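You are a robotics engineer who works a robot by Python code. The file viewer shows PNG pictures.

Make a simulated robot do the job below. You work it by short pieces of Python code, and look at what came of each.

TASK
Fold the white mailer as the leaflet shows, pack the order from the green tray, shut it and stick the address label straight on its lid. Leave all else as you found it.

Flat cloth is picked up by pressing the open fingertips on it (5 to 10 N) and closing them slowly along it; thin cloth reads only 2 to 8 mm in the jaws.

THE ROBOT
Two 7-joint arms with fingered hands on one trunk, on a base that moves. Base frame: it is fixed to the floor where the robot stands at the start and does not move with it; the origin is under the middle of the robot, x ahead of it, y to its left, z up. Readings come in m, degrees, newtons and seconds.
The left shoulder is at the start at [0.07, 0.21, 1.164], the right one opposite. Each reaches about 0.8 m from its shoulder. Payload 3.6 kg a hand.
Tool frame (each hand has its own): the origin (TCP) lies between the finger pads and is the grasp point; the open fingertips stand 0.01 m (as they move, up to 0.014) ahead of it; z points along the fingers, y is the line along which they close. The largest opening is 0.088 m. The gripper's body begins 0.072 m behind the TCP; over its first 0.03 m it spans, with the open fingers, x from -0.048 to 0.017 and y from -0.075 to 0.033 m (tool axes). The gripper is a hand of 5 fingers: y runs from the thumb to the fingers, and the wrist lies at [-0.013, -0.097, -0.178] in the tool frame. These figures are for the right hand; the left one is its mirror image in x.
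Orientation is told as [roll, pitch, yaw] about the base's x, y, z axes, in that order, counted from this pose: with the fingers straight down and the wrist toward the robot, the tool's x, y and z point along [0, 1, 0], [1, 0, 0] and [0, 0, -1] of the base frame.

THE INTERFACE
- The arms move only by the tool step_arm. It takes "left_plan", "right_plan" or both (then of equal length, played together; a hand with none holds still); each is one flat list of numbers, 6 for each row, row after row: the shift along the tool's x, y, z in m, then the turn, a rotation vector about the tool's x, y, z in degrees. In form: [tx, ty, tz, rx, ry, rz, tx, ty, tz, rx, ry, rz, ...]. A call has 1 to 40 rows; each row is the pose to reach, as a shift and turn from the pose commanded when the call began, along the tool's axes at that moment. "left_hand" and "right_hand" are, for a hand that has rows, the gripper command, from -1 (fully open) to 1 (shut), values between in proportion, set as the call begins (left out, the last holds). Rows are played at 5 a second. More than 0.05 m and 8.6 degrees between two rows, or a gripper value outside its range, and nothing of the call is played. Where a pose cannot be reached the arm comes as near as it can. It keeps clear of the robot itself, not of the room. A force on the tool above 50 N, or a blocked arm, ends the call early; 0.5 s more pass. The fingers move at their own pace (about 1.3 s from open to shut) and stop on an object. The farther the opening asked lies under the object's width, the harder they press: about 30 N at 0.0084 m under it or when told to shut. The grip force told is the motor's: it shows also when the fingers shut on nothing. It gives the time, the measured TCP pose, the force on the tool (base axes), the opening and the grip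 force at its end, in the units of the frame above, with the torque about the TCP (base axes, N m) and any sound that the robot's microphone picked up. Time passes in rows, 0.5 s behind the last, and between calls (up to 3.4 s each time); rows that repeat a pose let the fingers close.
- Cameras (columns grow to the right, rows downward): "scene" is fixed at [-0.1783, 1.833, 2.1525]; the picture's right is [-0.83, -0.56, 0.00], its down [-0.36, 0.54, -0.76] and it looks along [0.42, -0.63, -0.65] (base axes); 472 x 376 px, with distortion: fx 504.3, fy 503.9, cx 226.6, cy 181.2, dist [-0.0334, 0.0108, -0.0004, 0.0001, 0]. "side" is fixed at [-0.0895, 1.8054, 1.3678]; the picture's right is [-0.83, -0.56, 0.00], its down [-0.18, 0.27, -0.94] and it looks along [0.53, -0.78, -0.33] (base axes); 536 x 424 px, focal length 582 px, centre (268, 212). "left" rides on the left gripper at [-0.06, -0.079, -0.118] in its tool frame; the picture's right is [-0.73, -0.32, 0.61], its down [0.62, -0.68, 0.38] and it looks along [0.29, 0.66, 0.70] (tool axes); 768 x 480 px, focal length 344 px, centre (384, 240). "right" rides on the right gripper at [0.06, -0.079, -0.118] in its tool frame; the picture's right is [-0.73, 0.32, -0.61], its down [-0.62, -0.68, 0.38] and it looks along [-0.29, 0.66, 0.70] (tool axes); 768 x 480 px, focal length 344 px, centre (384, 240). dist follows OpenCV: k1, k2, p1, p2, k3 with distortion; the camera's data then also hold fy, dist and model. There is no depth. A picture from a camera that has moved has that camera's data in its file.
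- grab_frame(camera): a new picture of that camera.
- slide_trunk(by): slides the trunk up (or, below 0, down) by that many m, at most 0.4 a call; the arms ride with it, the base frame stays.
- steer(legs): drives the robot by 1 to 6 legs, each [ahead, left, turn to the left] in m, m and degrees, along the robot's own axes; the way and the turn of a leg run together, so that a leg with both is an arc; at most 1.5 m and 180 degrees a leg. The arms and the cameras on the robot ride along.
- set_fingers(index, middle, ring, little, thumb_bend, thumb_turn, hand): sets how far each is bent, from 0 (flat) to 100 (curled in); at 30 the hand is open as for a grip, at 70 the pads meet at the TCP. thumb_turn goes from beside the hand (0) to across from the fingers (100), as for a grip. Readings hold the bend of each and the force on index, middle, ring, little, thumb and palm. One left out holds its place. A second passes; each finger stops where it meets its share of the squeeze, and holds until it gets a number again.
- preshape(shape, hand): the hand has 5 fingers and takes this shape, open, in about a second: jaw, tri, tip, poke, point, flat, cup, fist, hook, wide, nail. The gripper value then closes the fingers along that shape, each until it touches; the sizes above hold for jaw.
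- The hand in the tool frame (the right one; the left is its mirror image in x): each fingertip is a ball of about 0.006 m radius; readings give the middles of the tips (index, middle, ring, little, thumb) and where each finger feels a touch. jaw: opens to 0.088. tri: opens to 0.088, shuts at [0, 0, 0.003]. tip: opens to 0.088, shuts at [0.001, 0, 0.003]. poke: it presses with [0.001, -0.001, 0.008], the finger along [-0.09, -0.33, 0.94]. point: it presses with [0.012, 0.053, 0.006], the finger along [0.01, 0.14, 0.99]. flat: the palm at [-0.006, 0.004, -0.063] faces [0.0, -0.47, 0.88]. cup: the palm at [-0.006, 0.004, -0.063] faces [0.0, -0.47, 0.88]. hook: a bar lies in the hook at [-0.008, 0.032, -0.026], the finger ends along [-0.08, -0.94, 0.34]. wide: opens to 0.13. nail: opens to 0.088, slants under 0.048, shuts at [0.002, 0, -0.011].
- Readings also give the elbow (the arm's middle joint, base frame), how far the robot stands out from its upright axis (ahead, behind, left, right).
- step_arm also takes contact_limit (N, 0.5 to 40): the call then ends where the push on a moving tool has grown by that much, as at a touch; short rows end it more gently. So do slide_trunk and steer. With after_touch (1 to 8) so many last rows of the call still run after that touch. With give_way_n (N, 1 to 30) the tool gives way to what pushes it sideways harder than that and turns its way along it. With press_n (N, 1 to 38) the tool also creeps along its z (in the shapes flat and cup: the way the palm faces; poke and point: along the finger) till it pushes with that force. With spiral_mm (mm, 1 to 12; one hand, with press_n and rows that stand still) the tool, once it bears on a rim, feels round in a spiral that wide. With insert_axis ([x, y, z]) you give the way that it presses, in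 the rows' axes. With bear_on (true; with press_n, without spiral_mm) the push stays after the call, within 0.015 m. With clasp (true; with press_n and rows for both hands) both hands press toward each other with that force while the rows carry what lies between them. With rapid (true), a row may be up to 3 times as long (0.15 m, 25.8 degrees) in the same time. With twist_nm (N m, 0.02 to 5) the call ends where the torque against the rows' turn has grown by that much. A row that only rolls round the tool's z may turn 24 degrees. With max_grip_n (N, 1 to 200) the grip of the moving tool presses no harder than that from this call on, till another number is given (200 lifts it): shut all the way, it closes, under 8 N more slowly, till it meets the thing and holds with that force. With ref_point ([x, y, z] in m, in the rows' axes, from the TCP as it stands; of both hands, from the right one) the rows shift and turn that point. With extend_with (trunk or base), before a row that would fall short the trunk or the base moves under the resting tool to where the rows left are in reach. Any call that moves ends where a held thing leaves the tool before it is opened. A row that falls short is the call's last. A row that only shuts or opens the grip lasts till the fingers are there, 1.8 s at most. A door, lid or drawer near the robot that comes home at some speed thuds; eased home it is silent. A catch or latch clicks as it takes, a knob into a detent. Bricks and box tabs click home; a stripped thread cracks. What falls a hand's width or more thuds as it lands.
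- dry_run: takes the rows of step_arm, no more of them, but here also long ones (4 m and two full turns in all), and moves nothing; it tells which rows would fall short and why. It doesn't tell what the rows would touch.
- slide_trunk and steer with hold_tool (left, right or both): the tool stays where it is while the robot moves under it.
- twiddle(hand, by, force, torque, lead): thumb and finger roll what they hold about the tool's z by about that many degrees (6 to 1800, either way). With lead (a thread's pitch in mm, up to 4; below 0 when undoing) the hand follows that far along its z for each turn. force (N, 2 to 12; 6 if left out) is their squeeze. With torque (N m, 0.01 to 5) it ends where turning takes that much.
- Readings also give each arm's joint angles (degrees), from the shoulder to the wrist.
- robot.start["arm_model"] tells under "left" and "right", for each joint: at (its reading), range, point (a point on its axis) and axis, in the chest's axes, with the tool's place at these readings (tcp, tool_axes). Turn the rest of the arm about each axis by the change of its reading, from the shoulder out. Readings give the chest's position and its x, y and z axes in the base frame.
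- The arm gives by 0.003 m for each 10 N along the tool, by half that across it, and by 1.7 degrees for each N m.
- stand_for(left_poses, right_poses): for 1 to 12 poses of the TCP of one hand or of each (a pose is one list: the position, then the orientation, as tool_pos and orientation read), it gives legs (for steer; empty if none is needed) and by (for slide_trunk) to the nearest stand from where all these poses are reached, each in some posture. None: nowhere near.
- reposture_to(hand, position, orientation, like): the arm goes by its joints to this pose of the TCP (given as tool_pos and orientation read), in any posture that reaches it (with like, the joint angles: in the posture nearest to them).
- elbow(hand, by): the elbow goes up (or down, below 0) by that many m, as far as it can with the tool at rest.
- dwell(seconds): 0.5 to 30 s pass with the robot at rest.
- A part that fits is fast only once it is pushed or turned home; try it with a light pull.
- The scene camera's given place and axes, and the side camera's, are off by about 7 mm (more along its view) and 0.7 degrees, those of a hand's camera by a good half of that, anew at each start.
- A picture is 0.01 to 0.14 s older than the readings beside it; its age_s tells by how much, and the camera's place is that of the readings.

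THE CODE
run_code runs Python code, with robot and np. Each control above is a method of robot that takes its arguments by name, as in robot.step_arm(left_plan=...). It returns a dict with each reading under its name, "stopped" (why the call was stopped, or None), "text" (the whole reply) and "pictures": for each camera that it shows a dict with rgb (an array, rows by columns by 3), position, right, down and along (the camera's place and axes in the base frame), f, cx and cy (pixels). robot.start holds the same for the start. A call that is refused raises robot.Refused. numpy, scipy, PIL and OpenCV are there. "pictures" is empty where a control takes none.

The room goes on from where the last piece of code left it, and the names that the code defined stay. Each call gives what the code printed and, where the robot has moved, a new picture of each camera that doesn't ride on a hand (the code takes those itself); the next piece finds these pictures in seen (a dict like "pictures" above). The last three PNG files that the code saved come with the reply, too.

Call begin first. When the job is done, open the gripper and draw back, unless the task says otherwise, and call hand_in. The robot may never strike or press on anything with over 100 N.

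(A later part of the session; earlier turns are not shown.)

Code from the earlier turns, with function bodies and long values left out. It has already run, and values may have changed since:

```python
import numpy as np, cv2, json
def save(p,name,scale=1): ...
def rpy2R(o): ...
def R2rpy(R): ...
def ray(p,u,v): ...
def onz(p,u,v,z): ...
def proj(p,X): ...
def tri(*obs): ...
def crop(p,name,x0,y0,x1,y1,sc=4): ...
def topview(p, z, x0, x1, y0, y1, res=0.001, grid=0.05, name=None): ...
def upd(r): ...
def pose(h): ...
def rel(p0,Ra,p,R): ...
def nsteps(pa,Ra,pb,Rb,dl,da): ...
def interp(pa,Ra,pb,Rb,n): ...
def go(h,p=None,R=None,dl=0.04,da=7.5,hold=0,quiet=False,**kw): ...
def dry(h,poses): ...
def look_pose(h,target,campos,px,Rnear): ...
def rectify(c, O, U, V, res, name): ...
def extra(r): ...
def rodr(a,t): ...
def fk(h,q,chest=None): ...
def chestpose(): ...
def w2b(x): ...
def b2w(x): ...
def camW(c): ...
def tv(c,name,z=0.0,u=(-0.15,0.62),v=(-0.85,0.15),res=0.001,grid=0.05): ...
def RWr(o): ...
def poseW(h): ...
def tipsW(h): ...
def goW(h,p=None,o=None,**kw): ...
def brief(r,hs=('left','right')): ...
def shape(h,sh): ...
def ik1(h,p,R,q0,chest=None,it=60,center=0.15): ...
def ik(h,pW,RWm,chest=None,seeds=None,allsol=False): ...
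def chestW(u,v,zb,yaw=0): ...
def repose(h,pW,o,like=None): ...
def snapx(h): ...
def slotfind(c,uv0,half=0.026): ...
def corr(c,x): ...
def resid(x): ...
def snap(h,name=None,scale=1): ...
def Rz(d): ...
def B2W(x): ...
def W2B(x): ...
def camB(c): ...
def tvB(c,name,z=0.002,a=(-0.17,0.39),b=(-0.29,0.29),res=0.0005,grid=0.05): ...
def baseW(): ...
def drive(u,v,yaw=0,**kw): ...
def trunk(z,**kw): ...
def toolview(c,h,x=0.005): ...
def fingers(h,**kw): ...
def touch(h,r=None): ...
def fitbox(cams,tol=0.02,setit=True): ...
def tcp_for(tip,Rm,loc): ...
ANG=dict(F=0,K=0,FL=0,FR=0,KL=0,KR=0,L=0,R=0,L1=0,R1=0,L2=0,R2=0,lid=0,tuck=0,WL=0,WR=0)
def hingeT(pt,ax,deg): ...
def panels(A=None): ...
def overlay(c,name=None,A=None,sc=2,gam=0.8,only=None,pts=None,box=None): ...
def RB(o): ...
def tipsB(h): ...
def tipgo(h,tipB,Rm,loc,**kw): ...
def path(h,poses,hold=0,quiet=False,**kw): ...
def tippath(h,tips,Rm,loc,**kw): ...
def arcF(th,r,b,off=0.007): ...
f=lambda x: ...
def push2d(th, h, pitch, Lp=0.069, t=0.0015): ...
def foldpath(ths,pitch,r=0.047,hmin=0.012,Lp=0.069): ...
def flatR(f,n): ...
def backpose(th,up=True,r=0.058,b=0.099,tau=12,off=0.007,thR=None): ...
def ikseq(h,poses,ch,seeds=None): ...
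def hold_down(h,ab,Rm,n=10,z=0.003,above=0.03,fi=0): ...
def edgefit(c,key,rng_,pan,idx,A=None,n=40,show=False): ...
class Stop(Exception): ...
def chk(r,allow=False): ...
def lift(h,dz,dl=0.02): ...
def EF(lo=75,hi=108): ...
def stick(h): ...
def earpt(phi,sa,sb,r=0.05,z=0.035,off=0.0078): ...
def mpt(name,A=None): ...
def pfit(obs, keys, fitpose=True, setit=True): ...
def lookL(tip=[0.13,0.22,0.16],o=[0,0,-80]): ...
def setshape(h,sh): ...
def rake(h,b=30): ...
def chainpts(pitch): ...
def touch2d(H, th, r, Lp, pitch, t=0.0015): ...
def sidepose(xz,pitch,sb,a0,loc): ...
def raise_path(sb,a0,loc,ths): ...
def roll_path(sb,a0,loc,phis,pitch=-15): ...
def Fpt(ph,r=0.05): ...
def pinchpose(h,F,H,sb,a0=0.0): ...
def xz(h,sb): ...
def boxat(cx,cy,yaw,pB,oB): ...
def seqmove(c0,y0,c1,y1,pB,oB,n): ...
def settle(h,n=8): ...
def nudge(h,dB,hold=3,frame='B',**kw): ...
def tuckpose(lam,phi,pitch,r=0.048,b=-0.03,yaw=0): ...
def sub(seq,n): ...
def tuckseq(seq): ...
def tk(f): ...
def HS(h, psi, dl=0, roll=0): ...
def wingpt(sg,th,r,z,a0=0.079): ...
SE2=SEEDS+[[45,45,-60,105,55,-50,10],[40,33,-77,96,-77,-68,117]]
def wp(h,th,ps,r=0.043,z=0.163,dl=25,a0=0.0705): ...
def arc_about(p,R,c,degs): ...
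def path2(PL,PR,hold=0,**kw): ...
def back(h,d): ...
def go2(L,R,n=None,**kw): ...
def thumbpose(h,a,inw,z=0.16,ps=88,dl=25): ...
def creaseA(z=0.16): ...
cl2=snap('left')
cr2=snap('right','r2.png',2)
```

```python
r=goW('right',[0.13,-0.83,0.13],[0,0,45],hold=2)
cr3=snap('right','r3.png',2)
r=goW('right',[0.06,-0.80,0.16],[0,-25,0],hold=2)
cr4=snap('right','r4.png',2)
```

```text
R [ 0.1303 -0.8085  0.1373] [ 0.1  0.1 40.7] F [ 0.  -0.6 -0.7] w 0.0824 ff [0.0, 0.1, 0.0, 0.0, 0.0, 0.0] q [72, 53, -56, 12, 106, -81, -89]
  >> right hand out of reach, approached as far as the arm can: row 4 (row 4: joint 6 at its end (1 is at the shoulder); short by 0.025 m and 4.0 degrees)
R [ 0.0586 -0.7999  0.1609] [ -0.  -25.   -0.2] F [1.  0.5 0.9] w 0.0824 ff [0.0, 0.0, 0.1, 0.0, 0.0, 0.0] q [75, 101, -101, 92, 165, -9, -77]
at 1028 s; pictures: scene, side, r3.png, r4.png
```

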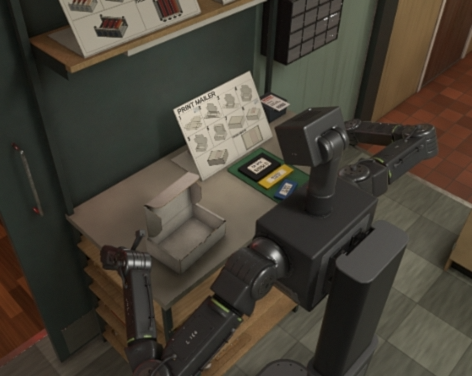

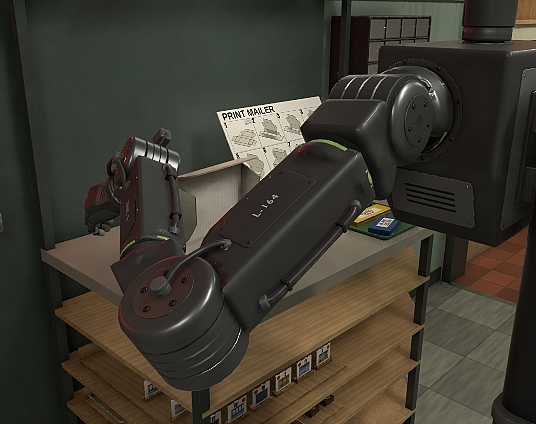

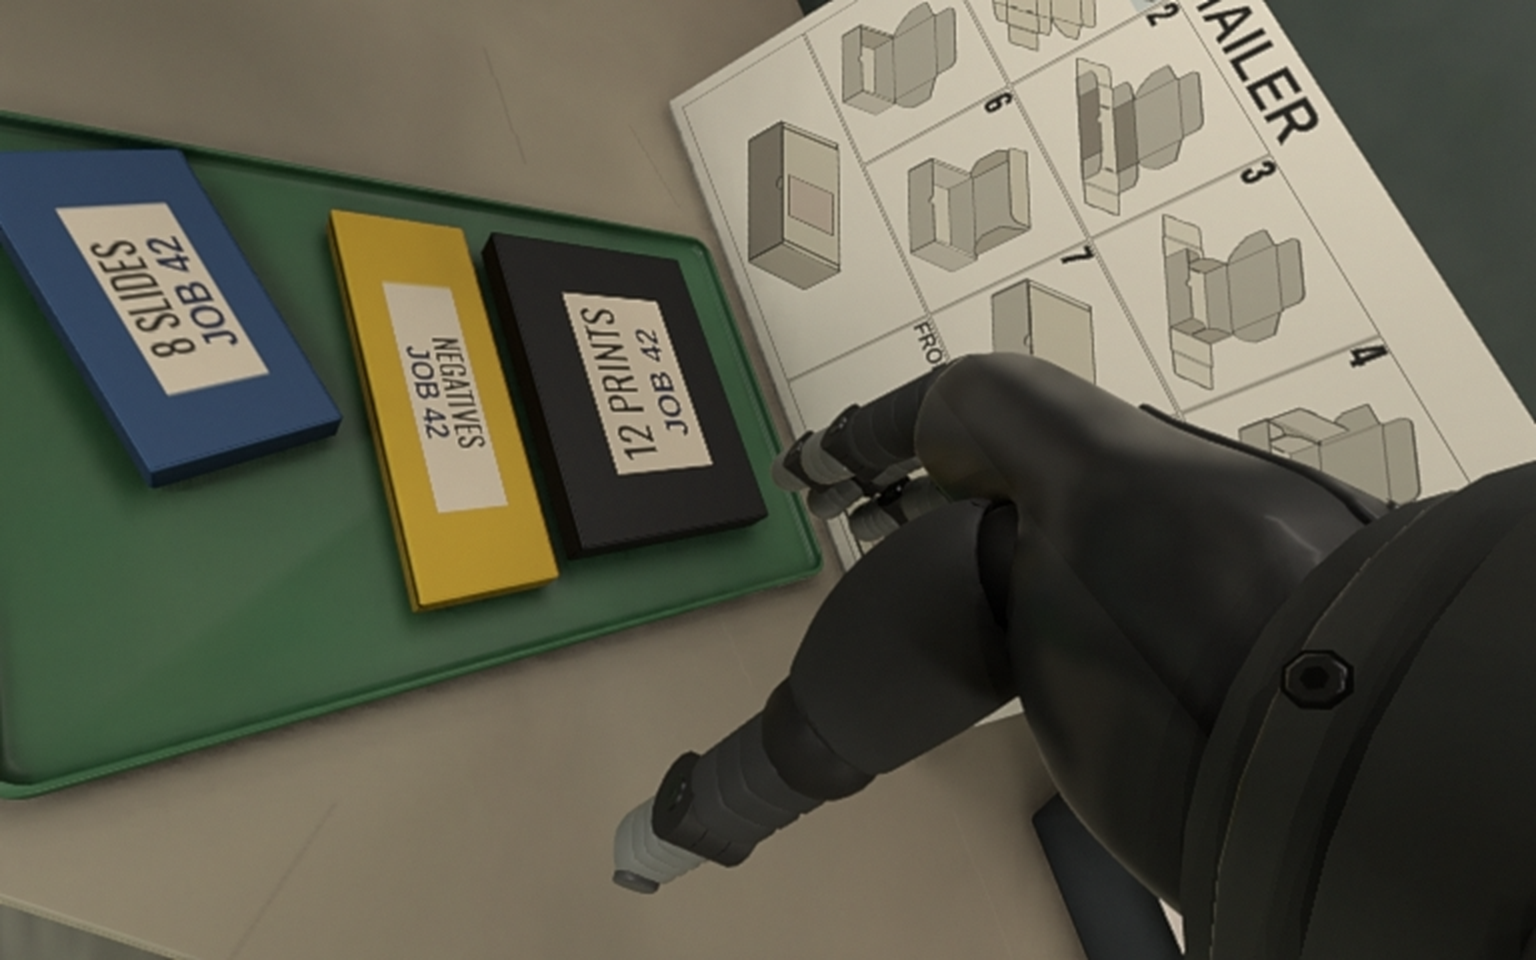

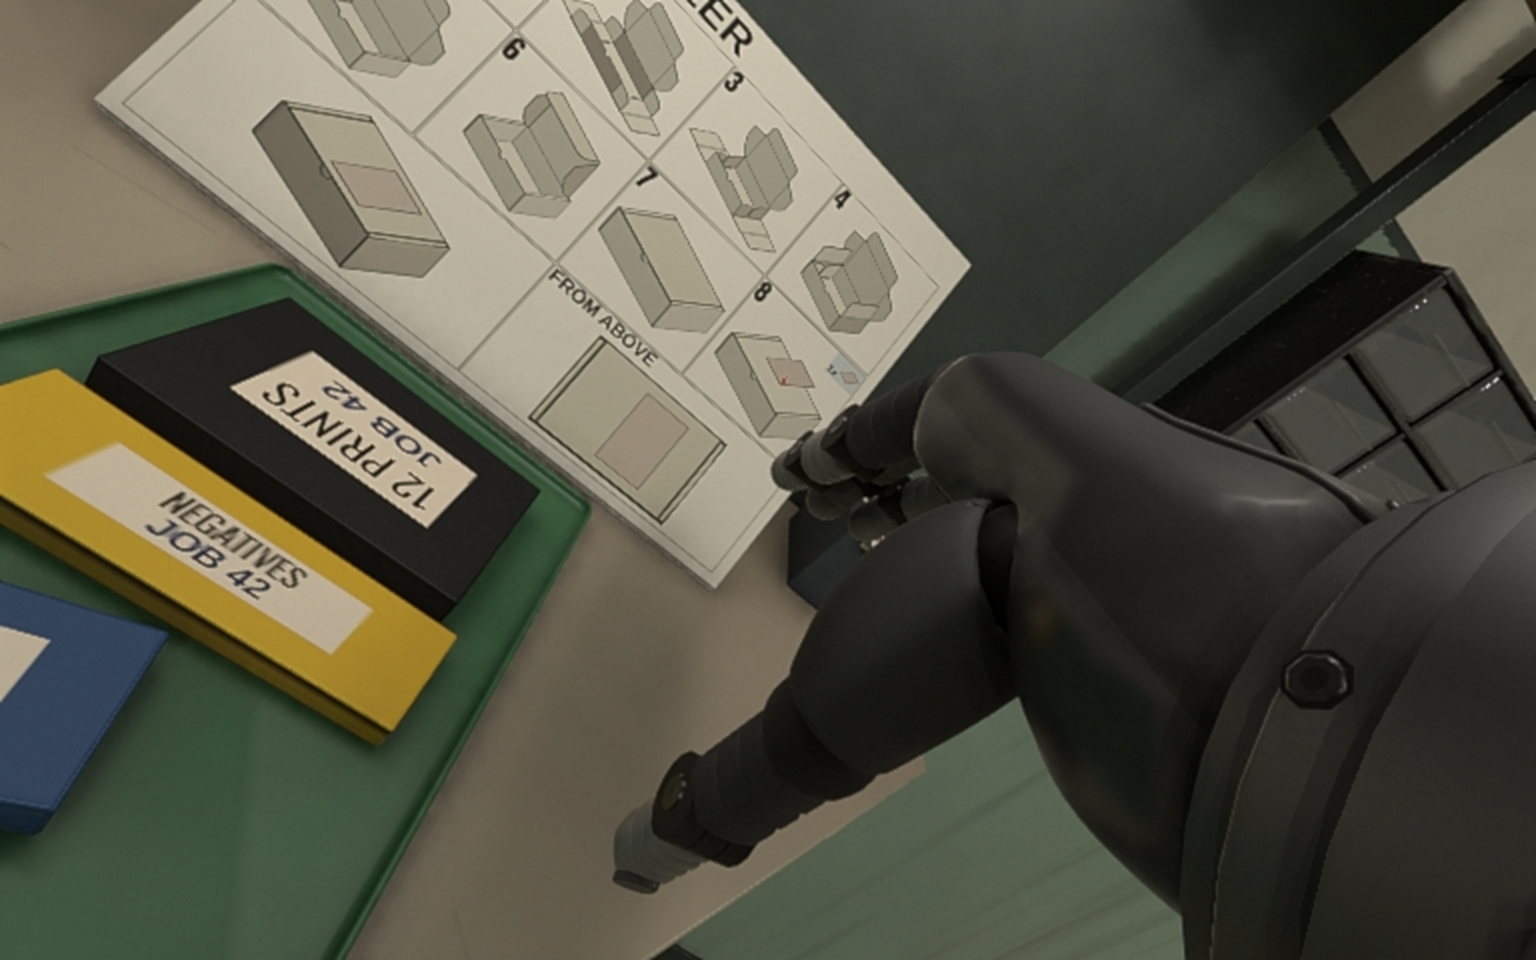

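```python
c2,c3,c4=camW(cr2),camW(cr3),camW(cr4)
def T3(*o):
    X,e=tri(*[(c,u/2,v/2) for c,u,v in o]); return X,e
pts={
'blk BL':[(c2,651,395),(c3,679,260),(c4,290,297)],
'blk BR':[(c2,801,613),(c3,768,515),(c4,540,491)],
'blk FR':[(c2,685,733),(c3,583,551),(c4,456,604)],
'blk FL':[(c2,497,468),(c3,492,233),(c4,101,356)],
'blk FLb':[(c2,489,481),(c3,483,251),(c4,87,384)],
'yel BL':[(c2,471,478),(c3,463,229),(c4,55,369)],
'yel BR':[(c3,557,577),(c4,457,635)],
'yel FR':[(c2,596,856),(c3,421,605),(c4,392,733)],
'yel FRb':[(c3,413,612),(c4,377,745)],
'yel FL':[(c2,362,529),(c3,331,211)],
'blu BL':[(c2,214,554),(c3,181,150)],
'blu BR':[(c2,471,738),(c3,341,420),(c4,168,633)],
'blu FR':[(c2,366,880),(c3,150,473),(c4,54,812)],
'blu FRb':[(c3,155,487),(c4,38,834)],
'tray BL':[(c2,657,351),(c3,704,240),(c4,281,265)],
'tray BR':[(c3,821,570),(c4,589,507)],
'leaf BL':[(c2,570,188),(c3,670,102),(c4,96,99)],
}
P3={}
for k,o in pts.items():
    X,e=T3(*o); P3[k]=X; print(k,np.round(X,4),e)
print(onz(c2,47/2,685/2,P3['blu BR'][2]))
```

```text
blk BL [ 0.2603 -0.6112  0.0175] [0.0008, 0.001, 0.0011]
blk BR [ 0.2583 -0.7606  0.0179] [0.0012, 0.0006, 0.0013]
blk FR [ 0.1584 -0.7598  0.0154] [0.0007, 0.0004, 0.0009]
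blk FL [ 0.1584 -0.6104  0.0176] [0.0008, 0.0007, 0.0005]
blk FLb [ 0.158  -0.6111  0.0046] [0.0008, 0.0012, 0.0009]
yel BL [ 0.1471 -0.6077  0.0136] [0.0011, 0.0013, 0.0012]
yel BR [ 0.147  -0.767   0.0123] [0.0003, 0.0003]
yel FR [ 0.096  -0.7676  0.0142] [0.001, 0.0009, 0.001]
yel FRb [ 0.0974 -0.7665  0.0018] [0.0, 0.0]
yel FL [ 0.0978 -0.6079  0.0138] [0.0005, 0.0005]
blu BL [ 0.0542 -0.594   0.0172] [0.0013, 0.0013]
blu BR [ 0.0844 -0.6983  0.0168] [0.0011, 0.0009, 0.0014]
blu FR [ 0.0337 -0.7133  0.0167] [0.001, 0.001, 0.001]
blu FRb [ 0.0355 -0.7114  0.0003] [0.0004, 0.0004]
tray BL [ 0.2929 -0.5872  0.0086] [0.0009, 0.0018, 0.0014]
tray BR [ 0.2994 -0.7915  0.0007] [0.0006, 0.0006]
leaf BL [ 0.3168 -0.4701  0.0027] [0.0002, 0.0006, 0.0005]
[ 0.0019 -0.6094  0.0168]
at 1028 s; pictures: none, as the robot has not moved
```

```python
BLK=np.array([0.209,-0.6855]); YEL=np.array([0.122,-0.6875]); BLU=np.array([0.0435,-0.654])
for (u,v,zb) in [(-0.40,-0.22,1.25),(-0.45,-0.22,1.25),(-0.45,-0.28,1.25),(-0.45,-0.28,1.32),(-0.50,-0.25,1.25),(-0.42,-0.3,1.32),(-0.45,-0.22,1.32),(-0.45,-0.22,1.38)]:
    seq=[(np.r_[BLK,0.01],rpy2R([0,0,0])),(np.r_[BLK,0.1],rpy2R([0,0,0])),(np.array([0.1,-0.55,0.11]),rpy2R([0,0,3])),(np.array([0.03,-0.4,0.11]),rpy2R([0,0,5])),(B2W([-0.09,0,0.10]),RB([0,0,0])),(B2W([0,0,0.09]),RB([0,0,0])),(B2W([0,0,0.01]),RB([0,0,0]))]
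    print(u,v,zb,ikseq('right',seq,chestW(u,v,zb),SE2), ikseq('right',[(np.r_[BLU,0.01],rpy2R([0,0,16]))],chestW(u,v,zb),SE2)[0])
```

```text
-0.4 -0.22 1.25 (5.9, [[73, 54, -108, 53, 104, -22, -4], [81, 14, -119, 93, 35, -60, 101]]) 47.7
-0.45 -0.22 1.25 (3.1, [[62, 31, -50, 13, 82, -39, -35], [75, 13, -110, 80, 37, -57, 88]]) 51.8
-0.45 -0.28 1.25 (10.7, [[73, 42, -106, 44, 100, -25, 2], [77, 2, -114, 71, 43, -56, 90]]) 48.6
-0.45 -0.28 1.32 (-0.6, []) 56.1
-0.5 -0.25 1.25 (-3.5, []) 46.0
-0.42 -0.3 1.32 (2.5, [[58, 41, -89, 45, -101, 22, -169], [69, -5, -119, 62, -143, 52, -83]]) 51.2
-0.45 -0.22 1.32 (-3.3, []) 58.4
-0.45 -0.22 1.38 (-6.8, []) 58.1
at 1028 s; pictures: none, as the robot has not moved
```

```python
pick=[(np.r_[BLK,0.01],rpy2R([0,0,0])),(np.r_[BLK,0.1],rpy2R([0,0,0])),(np.array([0.1,-0.6,0.11]),rpy2R([0,0,3]))]
place=[(np.array([0.05,-0.35,0.11]),rpy2R([0,0,5])),(B2W([-0.09,0,0.10]),RB([0,0,0])),(B2W([0,0,0.09]),RB([0,0,0])),(B2W([0,0,0.01]),RB([0,0,0]))]
for (u,v,zb,yw) in [(-0.42,-0.28,1.2,0),(-0.42,-0.25,1.15,0),(-0.45,-0.35,1.25,0),(-0.45,-0.42,1.25,0),(-0.48,-0.10,1.25,0),(-0.48,-0.18,1.25,0),(-0.48,-0.18,1.32,0),(-0.44,-0.28,1.25,-15),(-0.44,-0.22,1.25,-15),(-0.44,-0.32,1.25,15)]:
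    print(u,v,zb,yw,ikseq('right',pick,chestW(u,v,zb,yw),SE2),ikseq('right',place,chestW(u,v,zb,yw),SE2))
```

```text
-0.42 -0.28 1.2 0 (29.2, [[76, 54, -100, 66, 78, -32, 21], [88, 73, -99, 112, 58, -52, 48]]) (11.8, [[101, 34, -115, 123, -132, 69, -83], [90, 2, -121, 85, -130, 58, -79]])
-0.42 -0.25 1.15 0 (25.1, [[80, 58, -96, 66, 84, -38, 12], [94, 77, -97, 110, 68, -56, 38]]) (12.6, [[109, 41, -114, 127, -124, 68, -90], [99, 8, -122, 94, -126, 58, -80]])
-0.45 -0.35 1.25 0 (29.3, [[72, 41, -101, 56, 71, -29, 30], [82, 59, -101, 106, 48, -52, 62]]) (10.6, [[93, 19, -115, 107, -134, 67, -81], [75, -12, -115, 54, -131, 54, -94]])
-0.45 -0.42 1.25 0 (21.1, [[68, 37, -93, 62, 55, -37, 44], [79, 50, -97, 107, 44, -60, 69]]) (-1.0, [[81, 10, -101, 97, 42, -77, 92], [86, -16, -109, 74, 52, -73, 98]])
-0.48 -0.1 1.25 0 (-8.9, []) (11.7, [[68, 62, -84, 111, 46, -56, 55], [70, 31, -100, 83, 37, -50, 71]])
-0.48 -0.18 1.25 0 (-4.6, []) (9.7, [[68, 51, -85, 112, -140, 66, -115], [78, 16, -112, 76, -139, 50, -97]])
-0.48 -0.18 1.32 0 (-7.2, []) (11.6, [[55, 47, -79, 105, -149, 61, -117], [67, 12, -110, 64, -145, 44, -98]])
-0.44 -0.28 1.25 -15 (-1.8, []) (5.6, [[74, 17, -93, 102, 38, -73, 73], [68, -17, -104, 52, 40, -54, 71]])
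-0.44 -0.22 1.25 -15 (-4.0, []) (14.1, [[81, 26, -100, 106, -138, 64, -107], [75, -8, -113, 64, -135, 50, -101]])
-0.44 -0.32 1.25 15 (26.6, [[59, 70, -89, 72, 65, -27, 35], [64, 89, -86, 117, 46, -47, 60]]) (5.0, [[89, 47, -112, 125, -143, 76, -78], [84, 13, -124, 84, -136, 59, -72]])
at 1028 s; pictures: none, as the robot has not moved
```

```python
r=goW('right',[0.10,-0.64,0.20],[0,-10,0])
r=drive(-0.44,-0.27,0); r=trunk(1.24); brief(r)
r=repose('right',[0.14,-0.68,0.14],[0,0,0],like=[65,55,-85,85,65,-38,30])
T=setshape('right','wide')
for g in (-0.8,-0.6):
    r=goW('right',hold=4,right_hand=g,quiet=True); print(g,r['right_gripper_width']); settle('right')
cr=snap('right','r.png',2)
```

```text
R [ 0.1001 -0.6404  0.1982] [  0.2 -10.4   0.1] F [ 0.   0.4 -0.4] w 0.0824 ff [0.0, 0.0, 0.0, 0.0, 0.0, 0.0] q [-25, 136, -19, 114, 149, 14, -16]
base [-0.44  -0.276  0.2  ] []
chest z 1.2412 []
L [0.0504 0.0107 0.191 ] [-44.8   0.4  35.1] F [-0.3  0.5 -0.8] w 0.0313 ff [0.0, 0.0, 0.0, 0.0, 0.0, 0.0] q [-6, 60, 3, 131, 39, -57, 90]
R [ 0.0598 -0.6911  0.1864] [ -0.1 -10.1   0.1] F [-0.8  0.2  0.4] w 0.0824 ff [0.1, 0.1, 0.0, 0.0, 0.0, 0.0] q [-26, 137, -19, 114, 149, 14, -16]
R [ 0.1397 -0.6787  0.1402] [ 0.3  0.  -0.2] F [ 0.7  0.2 -0.1] w 0.0824 ff [0.0, 0.1, 0.0, 0.0, 0.2, 0.1] q [70, 70, -77, 90, 68, -50, 26]
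right wide [13.0, 15.0, 12.0, 0.0, 0.0, 100.0] [[0.0054, 0.0703, -0.012], [-0.0098, 0.0708, -0.0108], [-0.0228, 0.0706, -0.0144], [-0.0396, 0.0652, -0.0342], [0.0008, -0.0711, -0.0131]]
-0.8 0.1163
right [19.0, 20.0, 18.0, 9.0, 0.0, 100.0] [[0.0052, 0.0639, -0.0074], [-0.0086, 0.0642, -0.0063], [-0.0227, 0.0653, -0.0089], [-0.0372, 0.0595, -0.0255], [0.0002, -0.0655, -0.0076]]
-0.6 0.1031
right [25.0, 25.0, 24.0, 17.0, 3.0, 99.0] [[0.005, 0.0567, -0.0018], [-0.0089, 0.0581, -0.0006], [-0.0234, 0.058, -0.0043], [-0.036, 0.056, -0.0224], [0.0, -0.0582, -0.003]]
at 1044 s; pictures: scene, side, r.png
```

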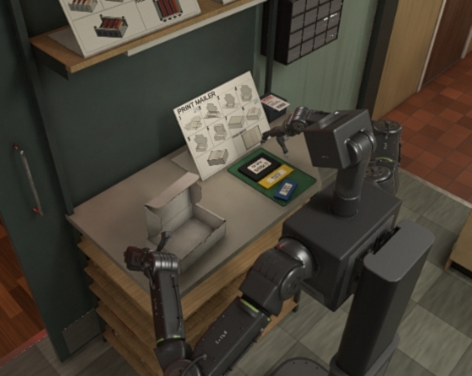

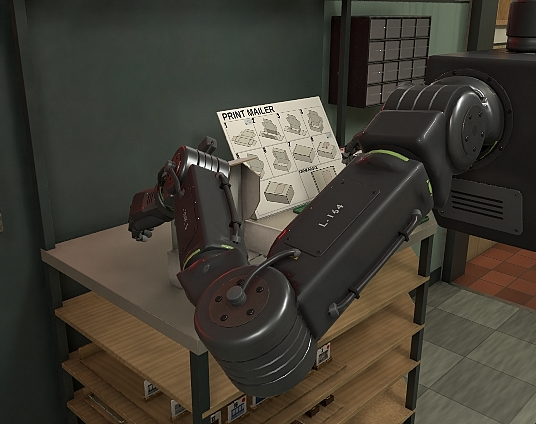

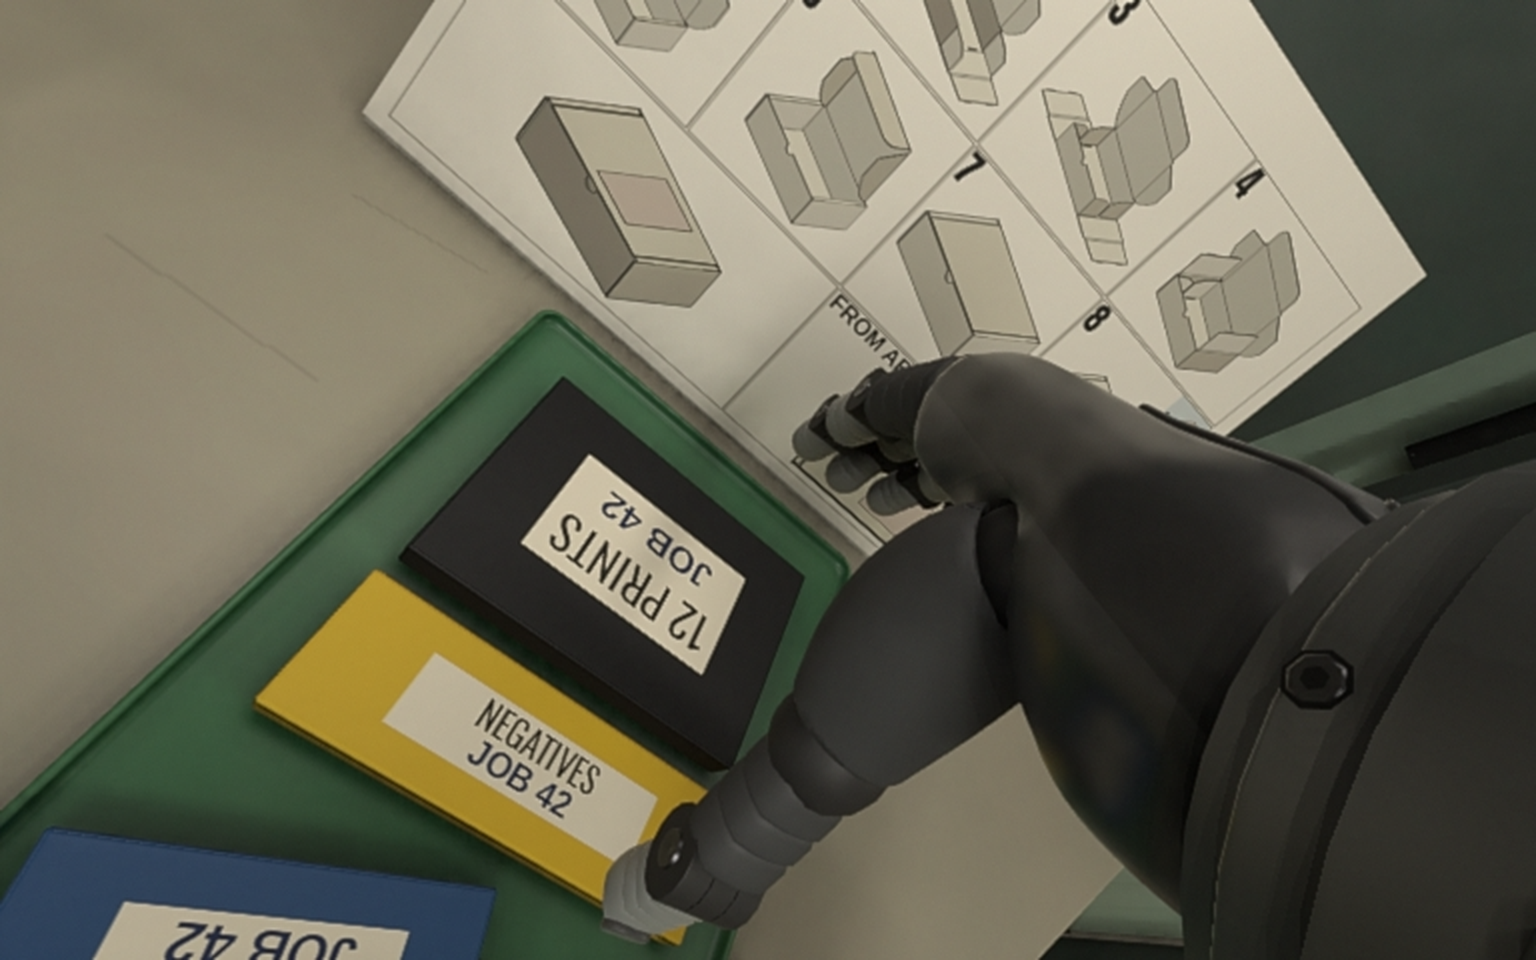

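```python
c=camW(cr)
for n,(u,v),z in [('BL',(563,378),.0175),('BR',(804,577),.0175),('FL',(408,545),.0175),('FR',(731,765),.0175),('yBL',(378,570),.0135),('yFL',(256,699),.0135),('bBL',(52,828),.017),('bBR',(496,888),.017)]:
    print(n,np.round(onz(c,u/2,v/2,z),4))
r=goW('right',[0.2165,-0.6825,0.05],[0,0,0],hold=3,right_hand=-0.8); settle('right'); print(tipsW('right'))
cr=snap('right','r.png',2)
```

```text
BL [ 0.2559 -0.6116  0.0175]
BR [ 0.2563 -0.7608  0.0175]
FL [ 0.1558 -0.6106  0.0175]
FR [ 0.1565 -0.7599  0.0175]
yBL [ 0.1447 -0.6087  0.0135]
yFL [ 0.0956 -0.608   0.0135]
bBL [ 0.0522 -0.5941  0.017 ]
bBR [ 0.0832 -0.6976  0.017 ]
R [ 0.2178 -0.6821  0.0465] [-0.4  0.1  0.4] F [-0.2 -0.2 -0.6] w 0.1187 ff [0.1, 0.0, 0.0, 0.0, 0.1, 0.1] q [65, 49, -77, 55, 74, -39, 9]
right [20.0, 20.0, 18.0, 8.0, 0.0, 100.0] [[0.0048, 0.064, -0.0068], [-0.0085, 0.0641, -0.006], [-0.0224, 0.0656, -0.0091], [-0.0377, 0.0612, -0.0268], [-0.0001, -0.0649, -0.0084]]
[[ 0.2813 -0.6773  0.0534]
 [ 0.2815 -0.6906  0.0526]
 [ 0.283  -0.7044  0.0558]
 [ 0.2787 -0.7196  0.0737]
 [ 0.1524 -0.6828  0.0552]]
at 1047 s; pictures: scene, side, r.png
```

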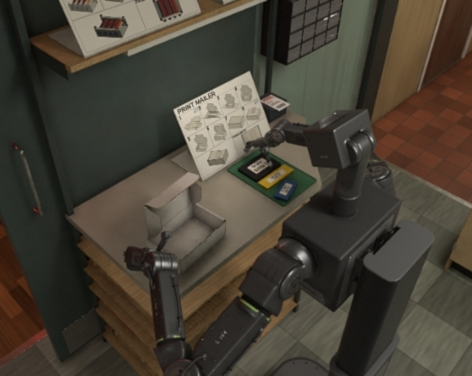

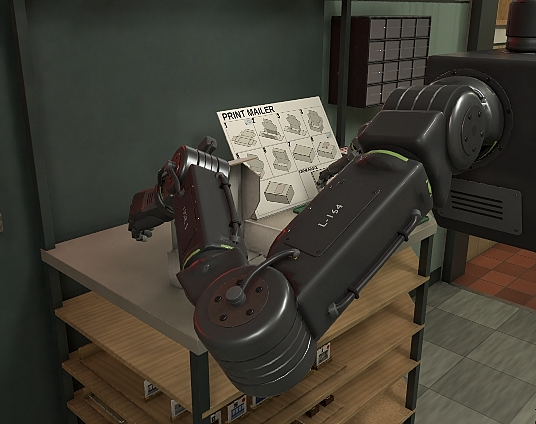

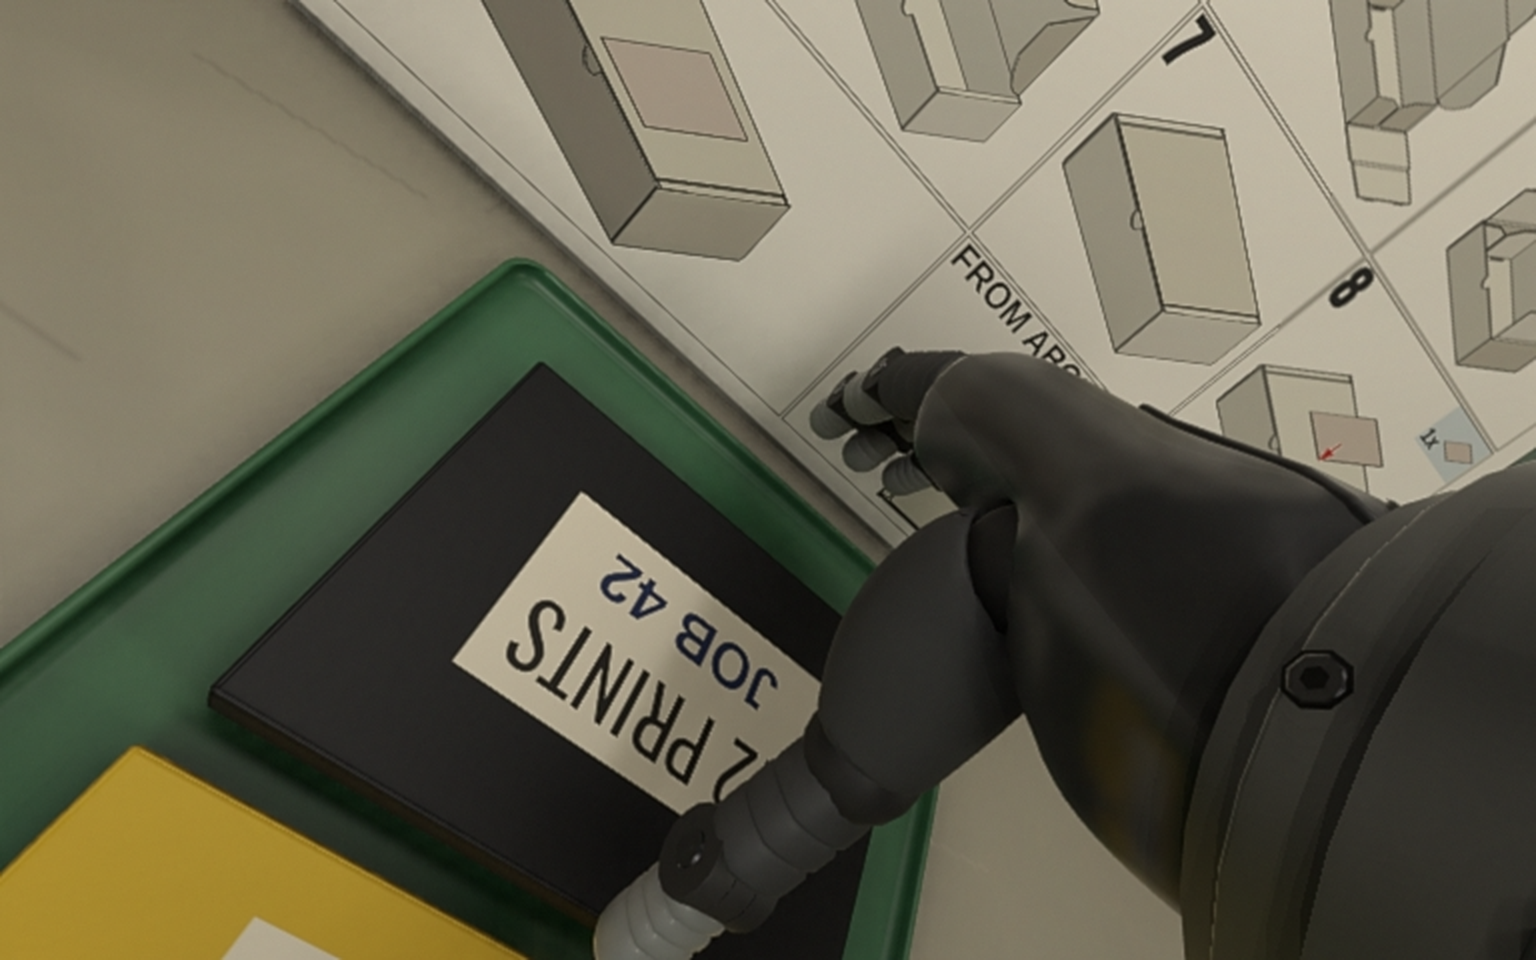

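```python
c=camW(cr)
for n,(u,v),z in [('BL',(543,362),.0175),('FL',(213,688),.0175),('yBL',(135,746),.0135),('y2',(500,940),.0135),('rim in',(700,432),.004),('rim top',(700,412),.010),('rim top2',(860,552),.010)]:
    print(n,np.round(onz(c,u/2,v/2,z),4))
print(tri((c,543/2,362/2),(c2,651/2,395/2)),tri((c,213/2,688/2),(c2,497/2,468/2)))
```

```text
BL [ 0.2594 -0.6098  0.0175]
FL [ 0.1572 -0.6087  0.0175]
yBL [ 0.1454 -0.6061  0.0135]
y2 [ 0.1456 -0.6785  0.0135]
rim in [ 0.2909 -0.6601  0.004 ]
rim top [ 0.2921 -0.655   0.01  ]
rim top2 [ 0.2932 -0.7325  0.01  ]
(array([ 0.2697, -0.6094,  0.0058]), [0.0008, 0.0008]) (array([ 0.1575, -0.6096,  0.0171]), [0.001, 0.001])
at 1047 s; pictures: none, as the robot has not moved
```

```python
r=goW('right',hold=4,right_hand=-0.72,quiet=True); T=settle('right')
Rd=rpy2R([0,0,0]); loc=T[4]
def tipW(h,t,Rm,loc,**kw): return goW(h,tcp_for(t,Rm,loc),Rm,**kw)
r=tipW('right',[0.1495,-0.683,0.032],Rd,loc,dl=0.012,hold=2); print(tipsW('right')[[0,1,4]])
r=tipW('right',[0.1495,-0.683,0.0185],Rd,loc,dl=0.003,hold=2,contact_limit=2); print(tipsW('right')[[0,1,4]])
cr=snap('right','r.png',2)
```

```text
right [22.0, 22.0, 21.0, 12.0, 0.0, 100.0] [[0.0053, 0.0609, -0.005], [-0.009, 0.0622, -0.0036], [-0.0229, 0.0621, -0.007], [-0.0356, 0.0592, -0.0251], [-0.0003, -0.062, -0.005]]
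R [ 0.2105 -0.6842  0.0302] [-0.  -0.1  0. ] F [ 0.8 -0.6 -0.3] w 0.1115 ff [0.0, 0.0, 0.0, 0.0, 0.0, 0.0] q [63, 49, -77, 56, 73, -37, 10]
[[ 0.2714 -0.6789  0.0353]
 [ 0.2727 -0.6932  0.0339]
 [ 0.1485 -0.6845  0.0351]]
R [ 0.2118 -0.6841  0.0146] [-0.  -0.1  0. ] F [-0.5  0.   0. ] w 0.1115 ff [0.0, 0.0, 0.0, 0.0, 0.0, 0.0] q [61, 48, -76, 53, 74, -35, 8]
  >> stopped in row 8 (right hand): the force on the tool changed by as much as was asked; the commanded pose now lies on the row's line, as far along as the tool got
[[ 0.2727 -0.6788  0.0197]
 [ 0.274  -0.6931  0.0183]
 [ 0.1498 -0.6842  0.0207]]
at 1053 s; pictures: scene, side, r.png
```

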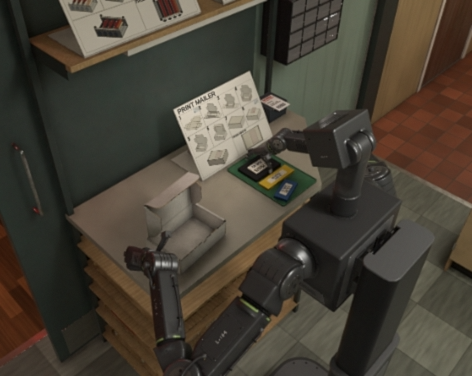

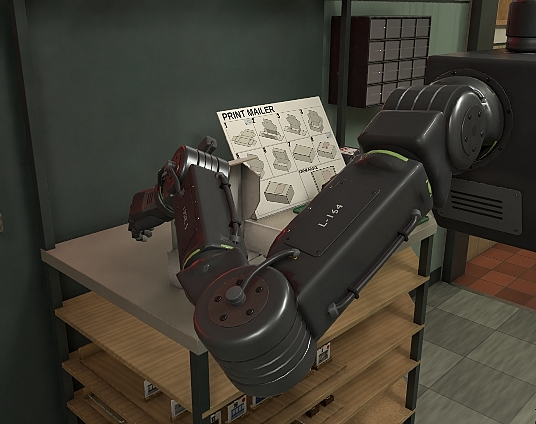

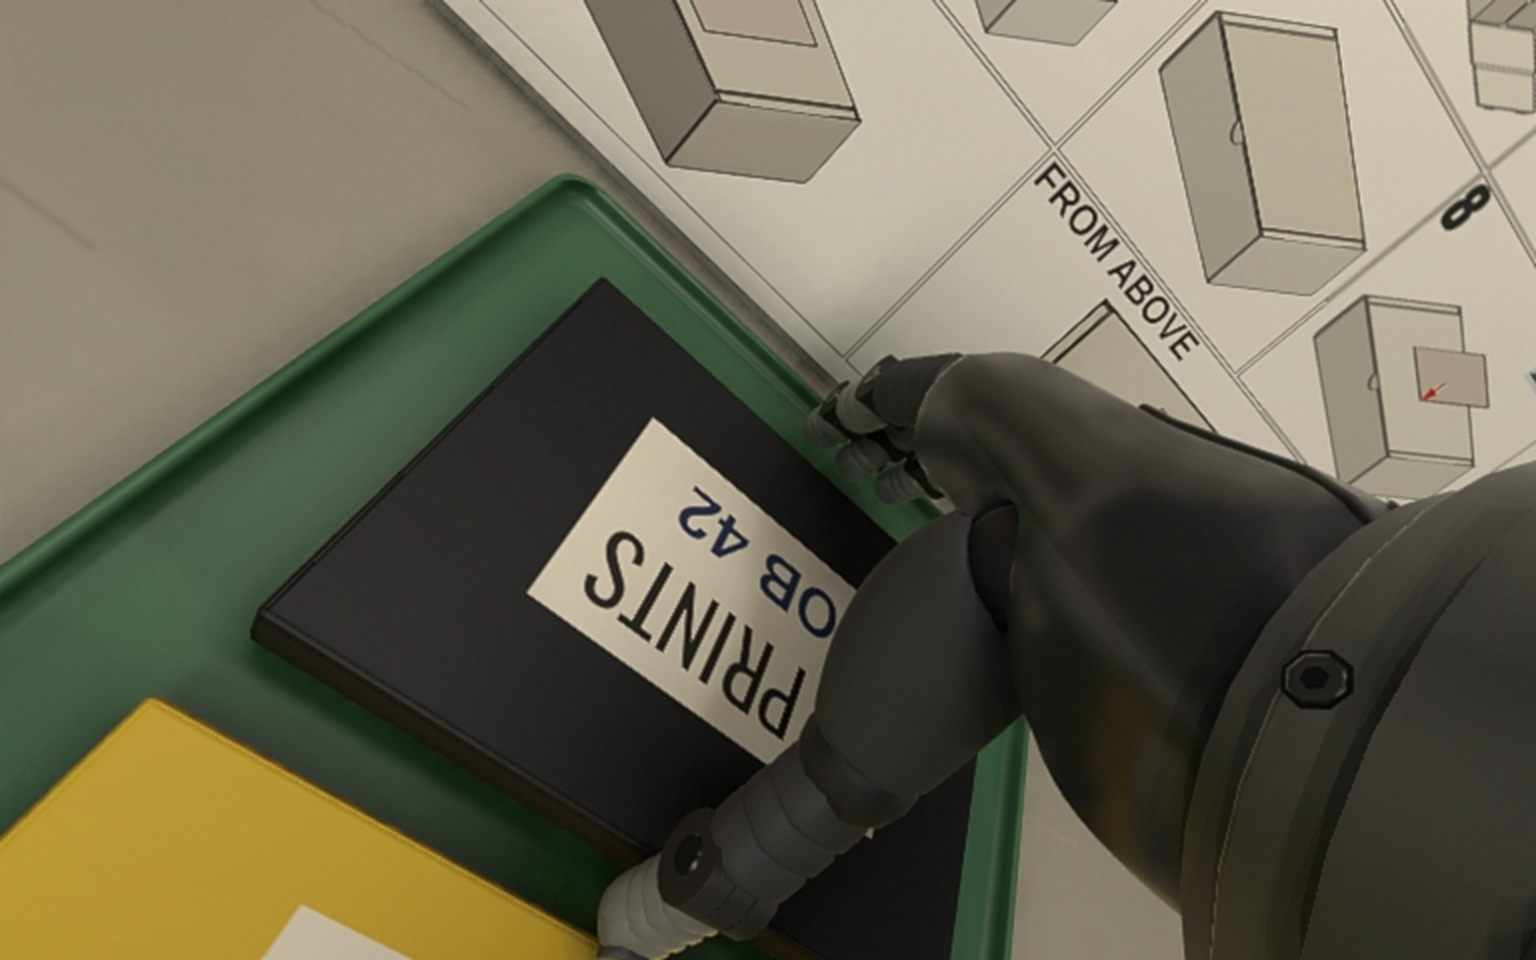

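```python
c=camW(cr)
for n,(u,v),z in [('BL',(605,277),.0175),('FL',(260,607),.0175),('yBL',(153,697),.0135),('y2',(560,918),.0135),('F2',(600,818),.0175)]:
    print(n,np.round(onz(c,u/2,v/2,z),4))
r=tipW('right',[0.154,-0.684,0.021],Rd,loc,dl=0.003,hold=1); print(tipsW('right')[[0,1,4]])
r=tipW('right',[0.154,-0.684,0.0115],Rd,loc,dl=0.002,hold=2,contact_limit=3); print(tipsW('right')[[0,1,4]]); print(touch('right'))
cr=snap('right','r.png',2)
```

```text
BL [ 0.26   -0.6094  0.0175]
FL [ 0.157  -0.6079  0.0175]
yBL [ 0.1417 -0.6061  0.0135]
y2 [ 0.1419 -0.6741  0.0135]
F2 [ 0.1567 -0.6711  0.0175]
R [ 0.2158 -0.6833  0.0152] [-0.  -0.1  0. ] F [-0.1 -0.8 -0.2] w 0.1115 ff [0.1, 0.0, 0.1, 0.0, 0.5, 0.0] q [62, 46, -76, 51, 75, -36, 7]
[[ 0.2767 -0.678   0.0203]
 [ 0.278  -0.6923  0.0189]
 [ 0.1538 -0.6834  0.0213]]
R [ 0.2157 -0.6826  0.0076] [ 0.1  0.1 -0.1] F [-1.1 -0.2  1.8] w 0.1115 ff [0.0, 0.0, 0.0, 0.1, 1.5, 0.0] q [61, 45, -76, 49, 76, -35, 5]
[[ 0.2766 -0.6774  0.0125]
 [ 0.2779 -0.6917  0.0111]
 [ 0.1537 -0.6826  0.0139]]
[None, None, None, None, [-0.0019, -0.0531, -0.0118]]
at 1055 s; pictures: scene, side, r.png
```

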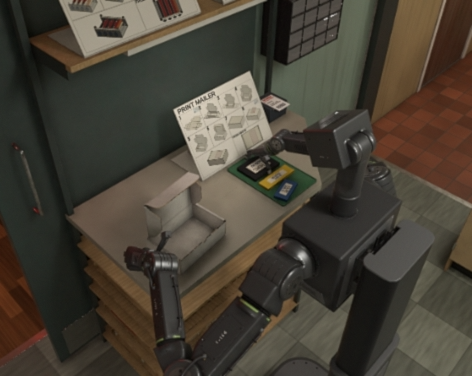

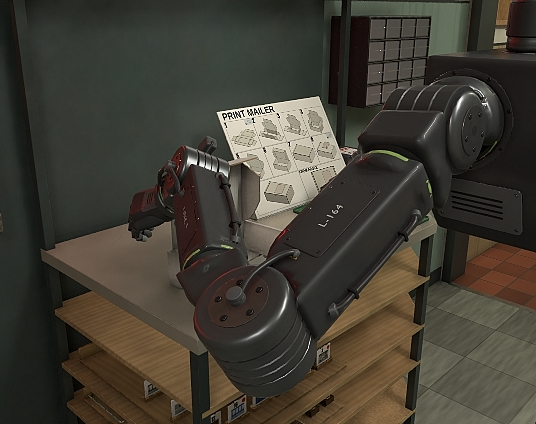

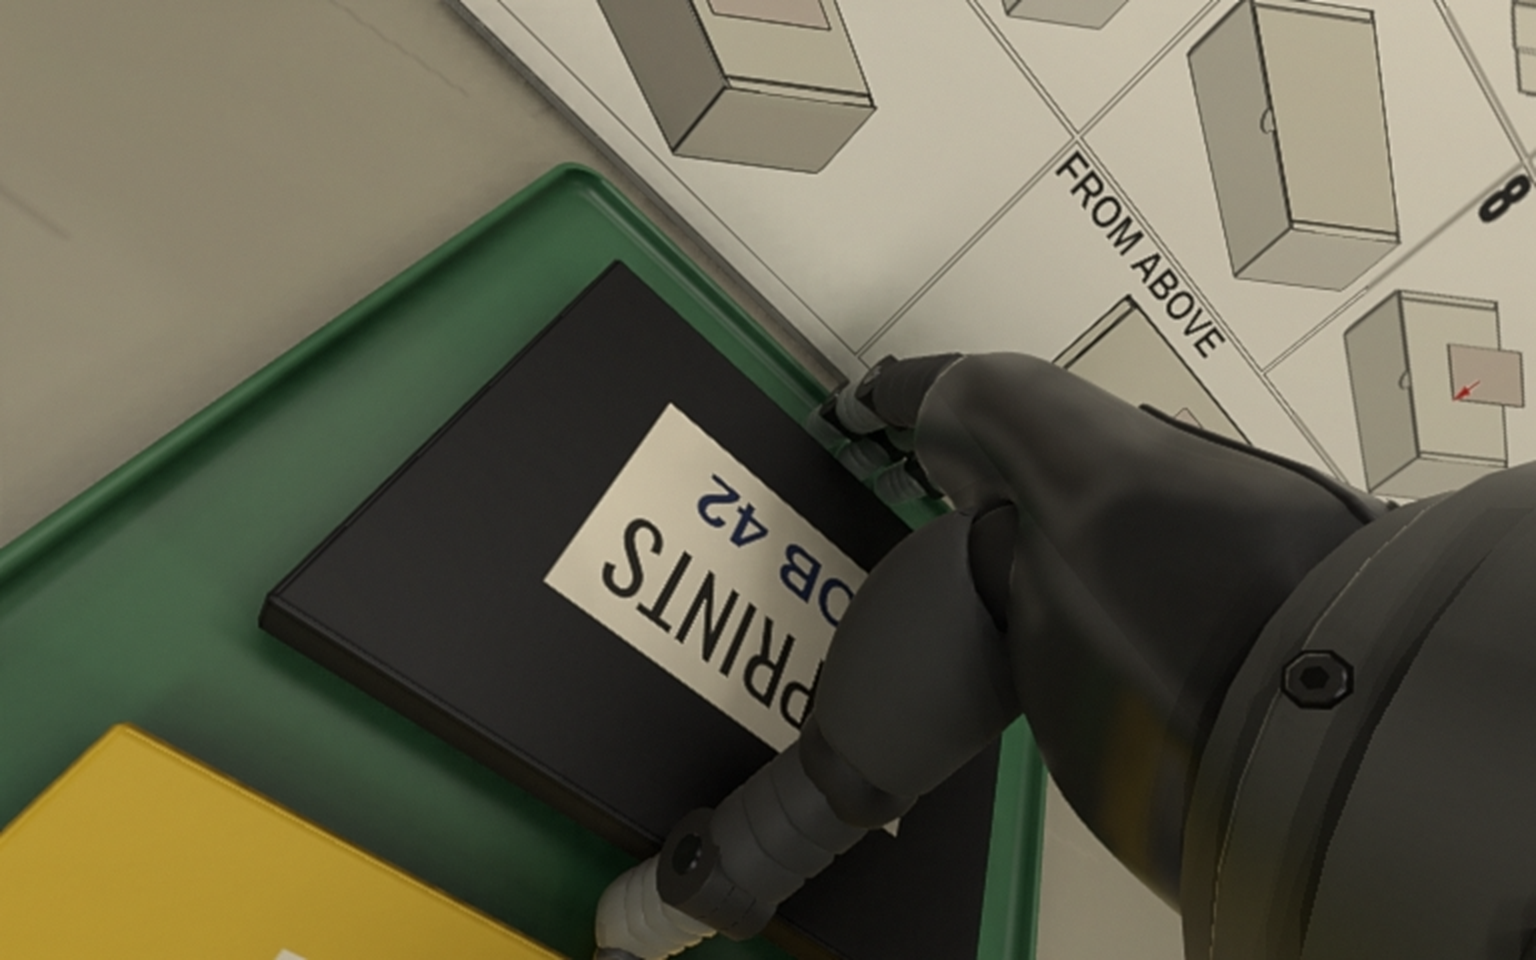

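```python
r=goW('right',hold=10,right_hand=1,max_grip_n=14); print(tipsW('right')); print(touch('right'),r['right_bend'])
r=nudge('right',[0,0,0.02],frame='W',dl=0.005,hold=4); print(touch('right'))
cr=snap('right','r.png',2)
```

```text
R [ 0.2169 -0.6829  0.0109] [ 0.1 -0.2 -0. ] F [-0.4 -0.3  6.5] w 0.0998 ff [7.8, 7.2, 3.8, 0.0, 16.6, 0.0] q [61, 45, -76, 49, 76, -35, 5]
[[ 0.2723 -0.6776  0.0126]
 [ 0.272  -0.6917  0.0102]
 [ 0.2708 -0.7055  0.0112]
 [ 0.2656 -0.7185  0.0277]
 [ 0.1601 -0.6817  0.0126]]
[[0.0044, 0.0507, -0.0106], [-0.0092, 0.0544, 0.0042], [-0.0227, 0.0497, -0.0046], None, [0.0011, -0.0514, -0.0091]] [27.0, 27.0, 27.0, 31.0, 12.0, 97.0]
R [ 0.2161 -0.6835  0.027 ] [ 0.1  0.  -0. ] F [ 0.2 -0.1 -1.1] w 0.0988 ff [8.0, 5.0, 5.2, 0.0, 18.2, 0.0] q [62, 48, -76, 53, 74, -37, 8]
[[0.0049, 0.0501, -0.0083], [-0.0106, 0.05, 0.0007], [-0.023, 0.0506, -0.0037], None, [0.001, -0.0518, -0.0093]]
at 1060 s; pictures: scene, side, r.png
```

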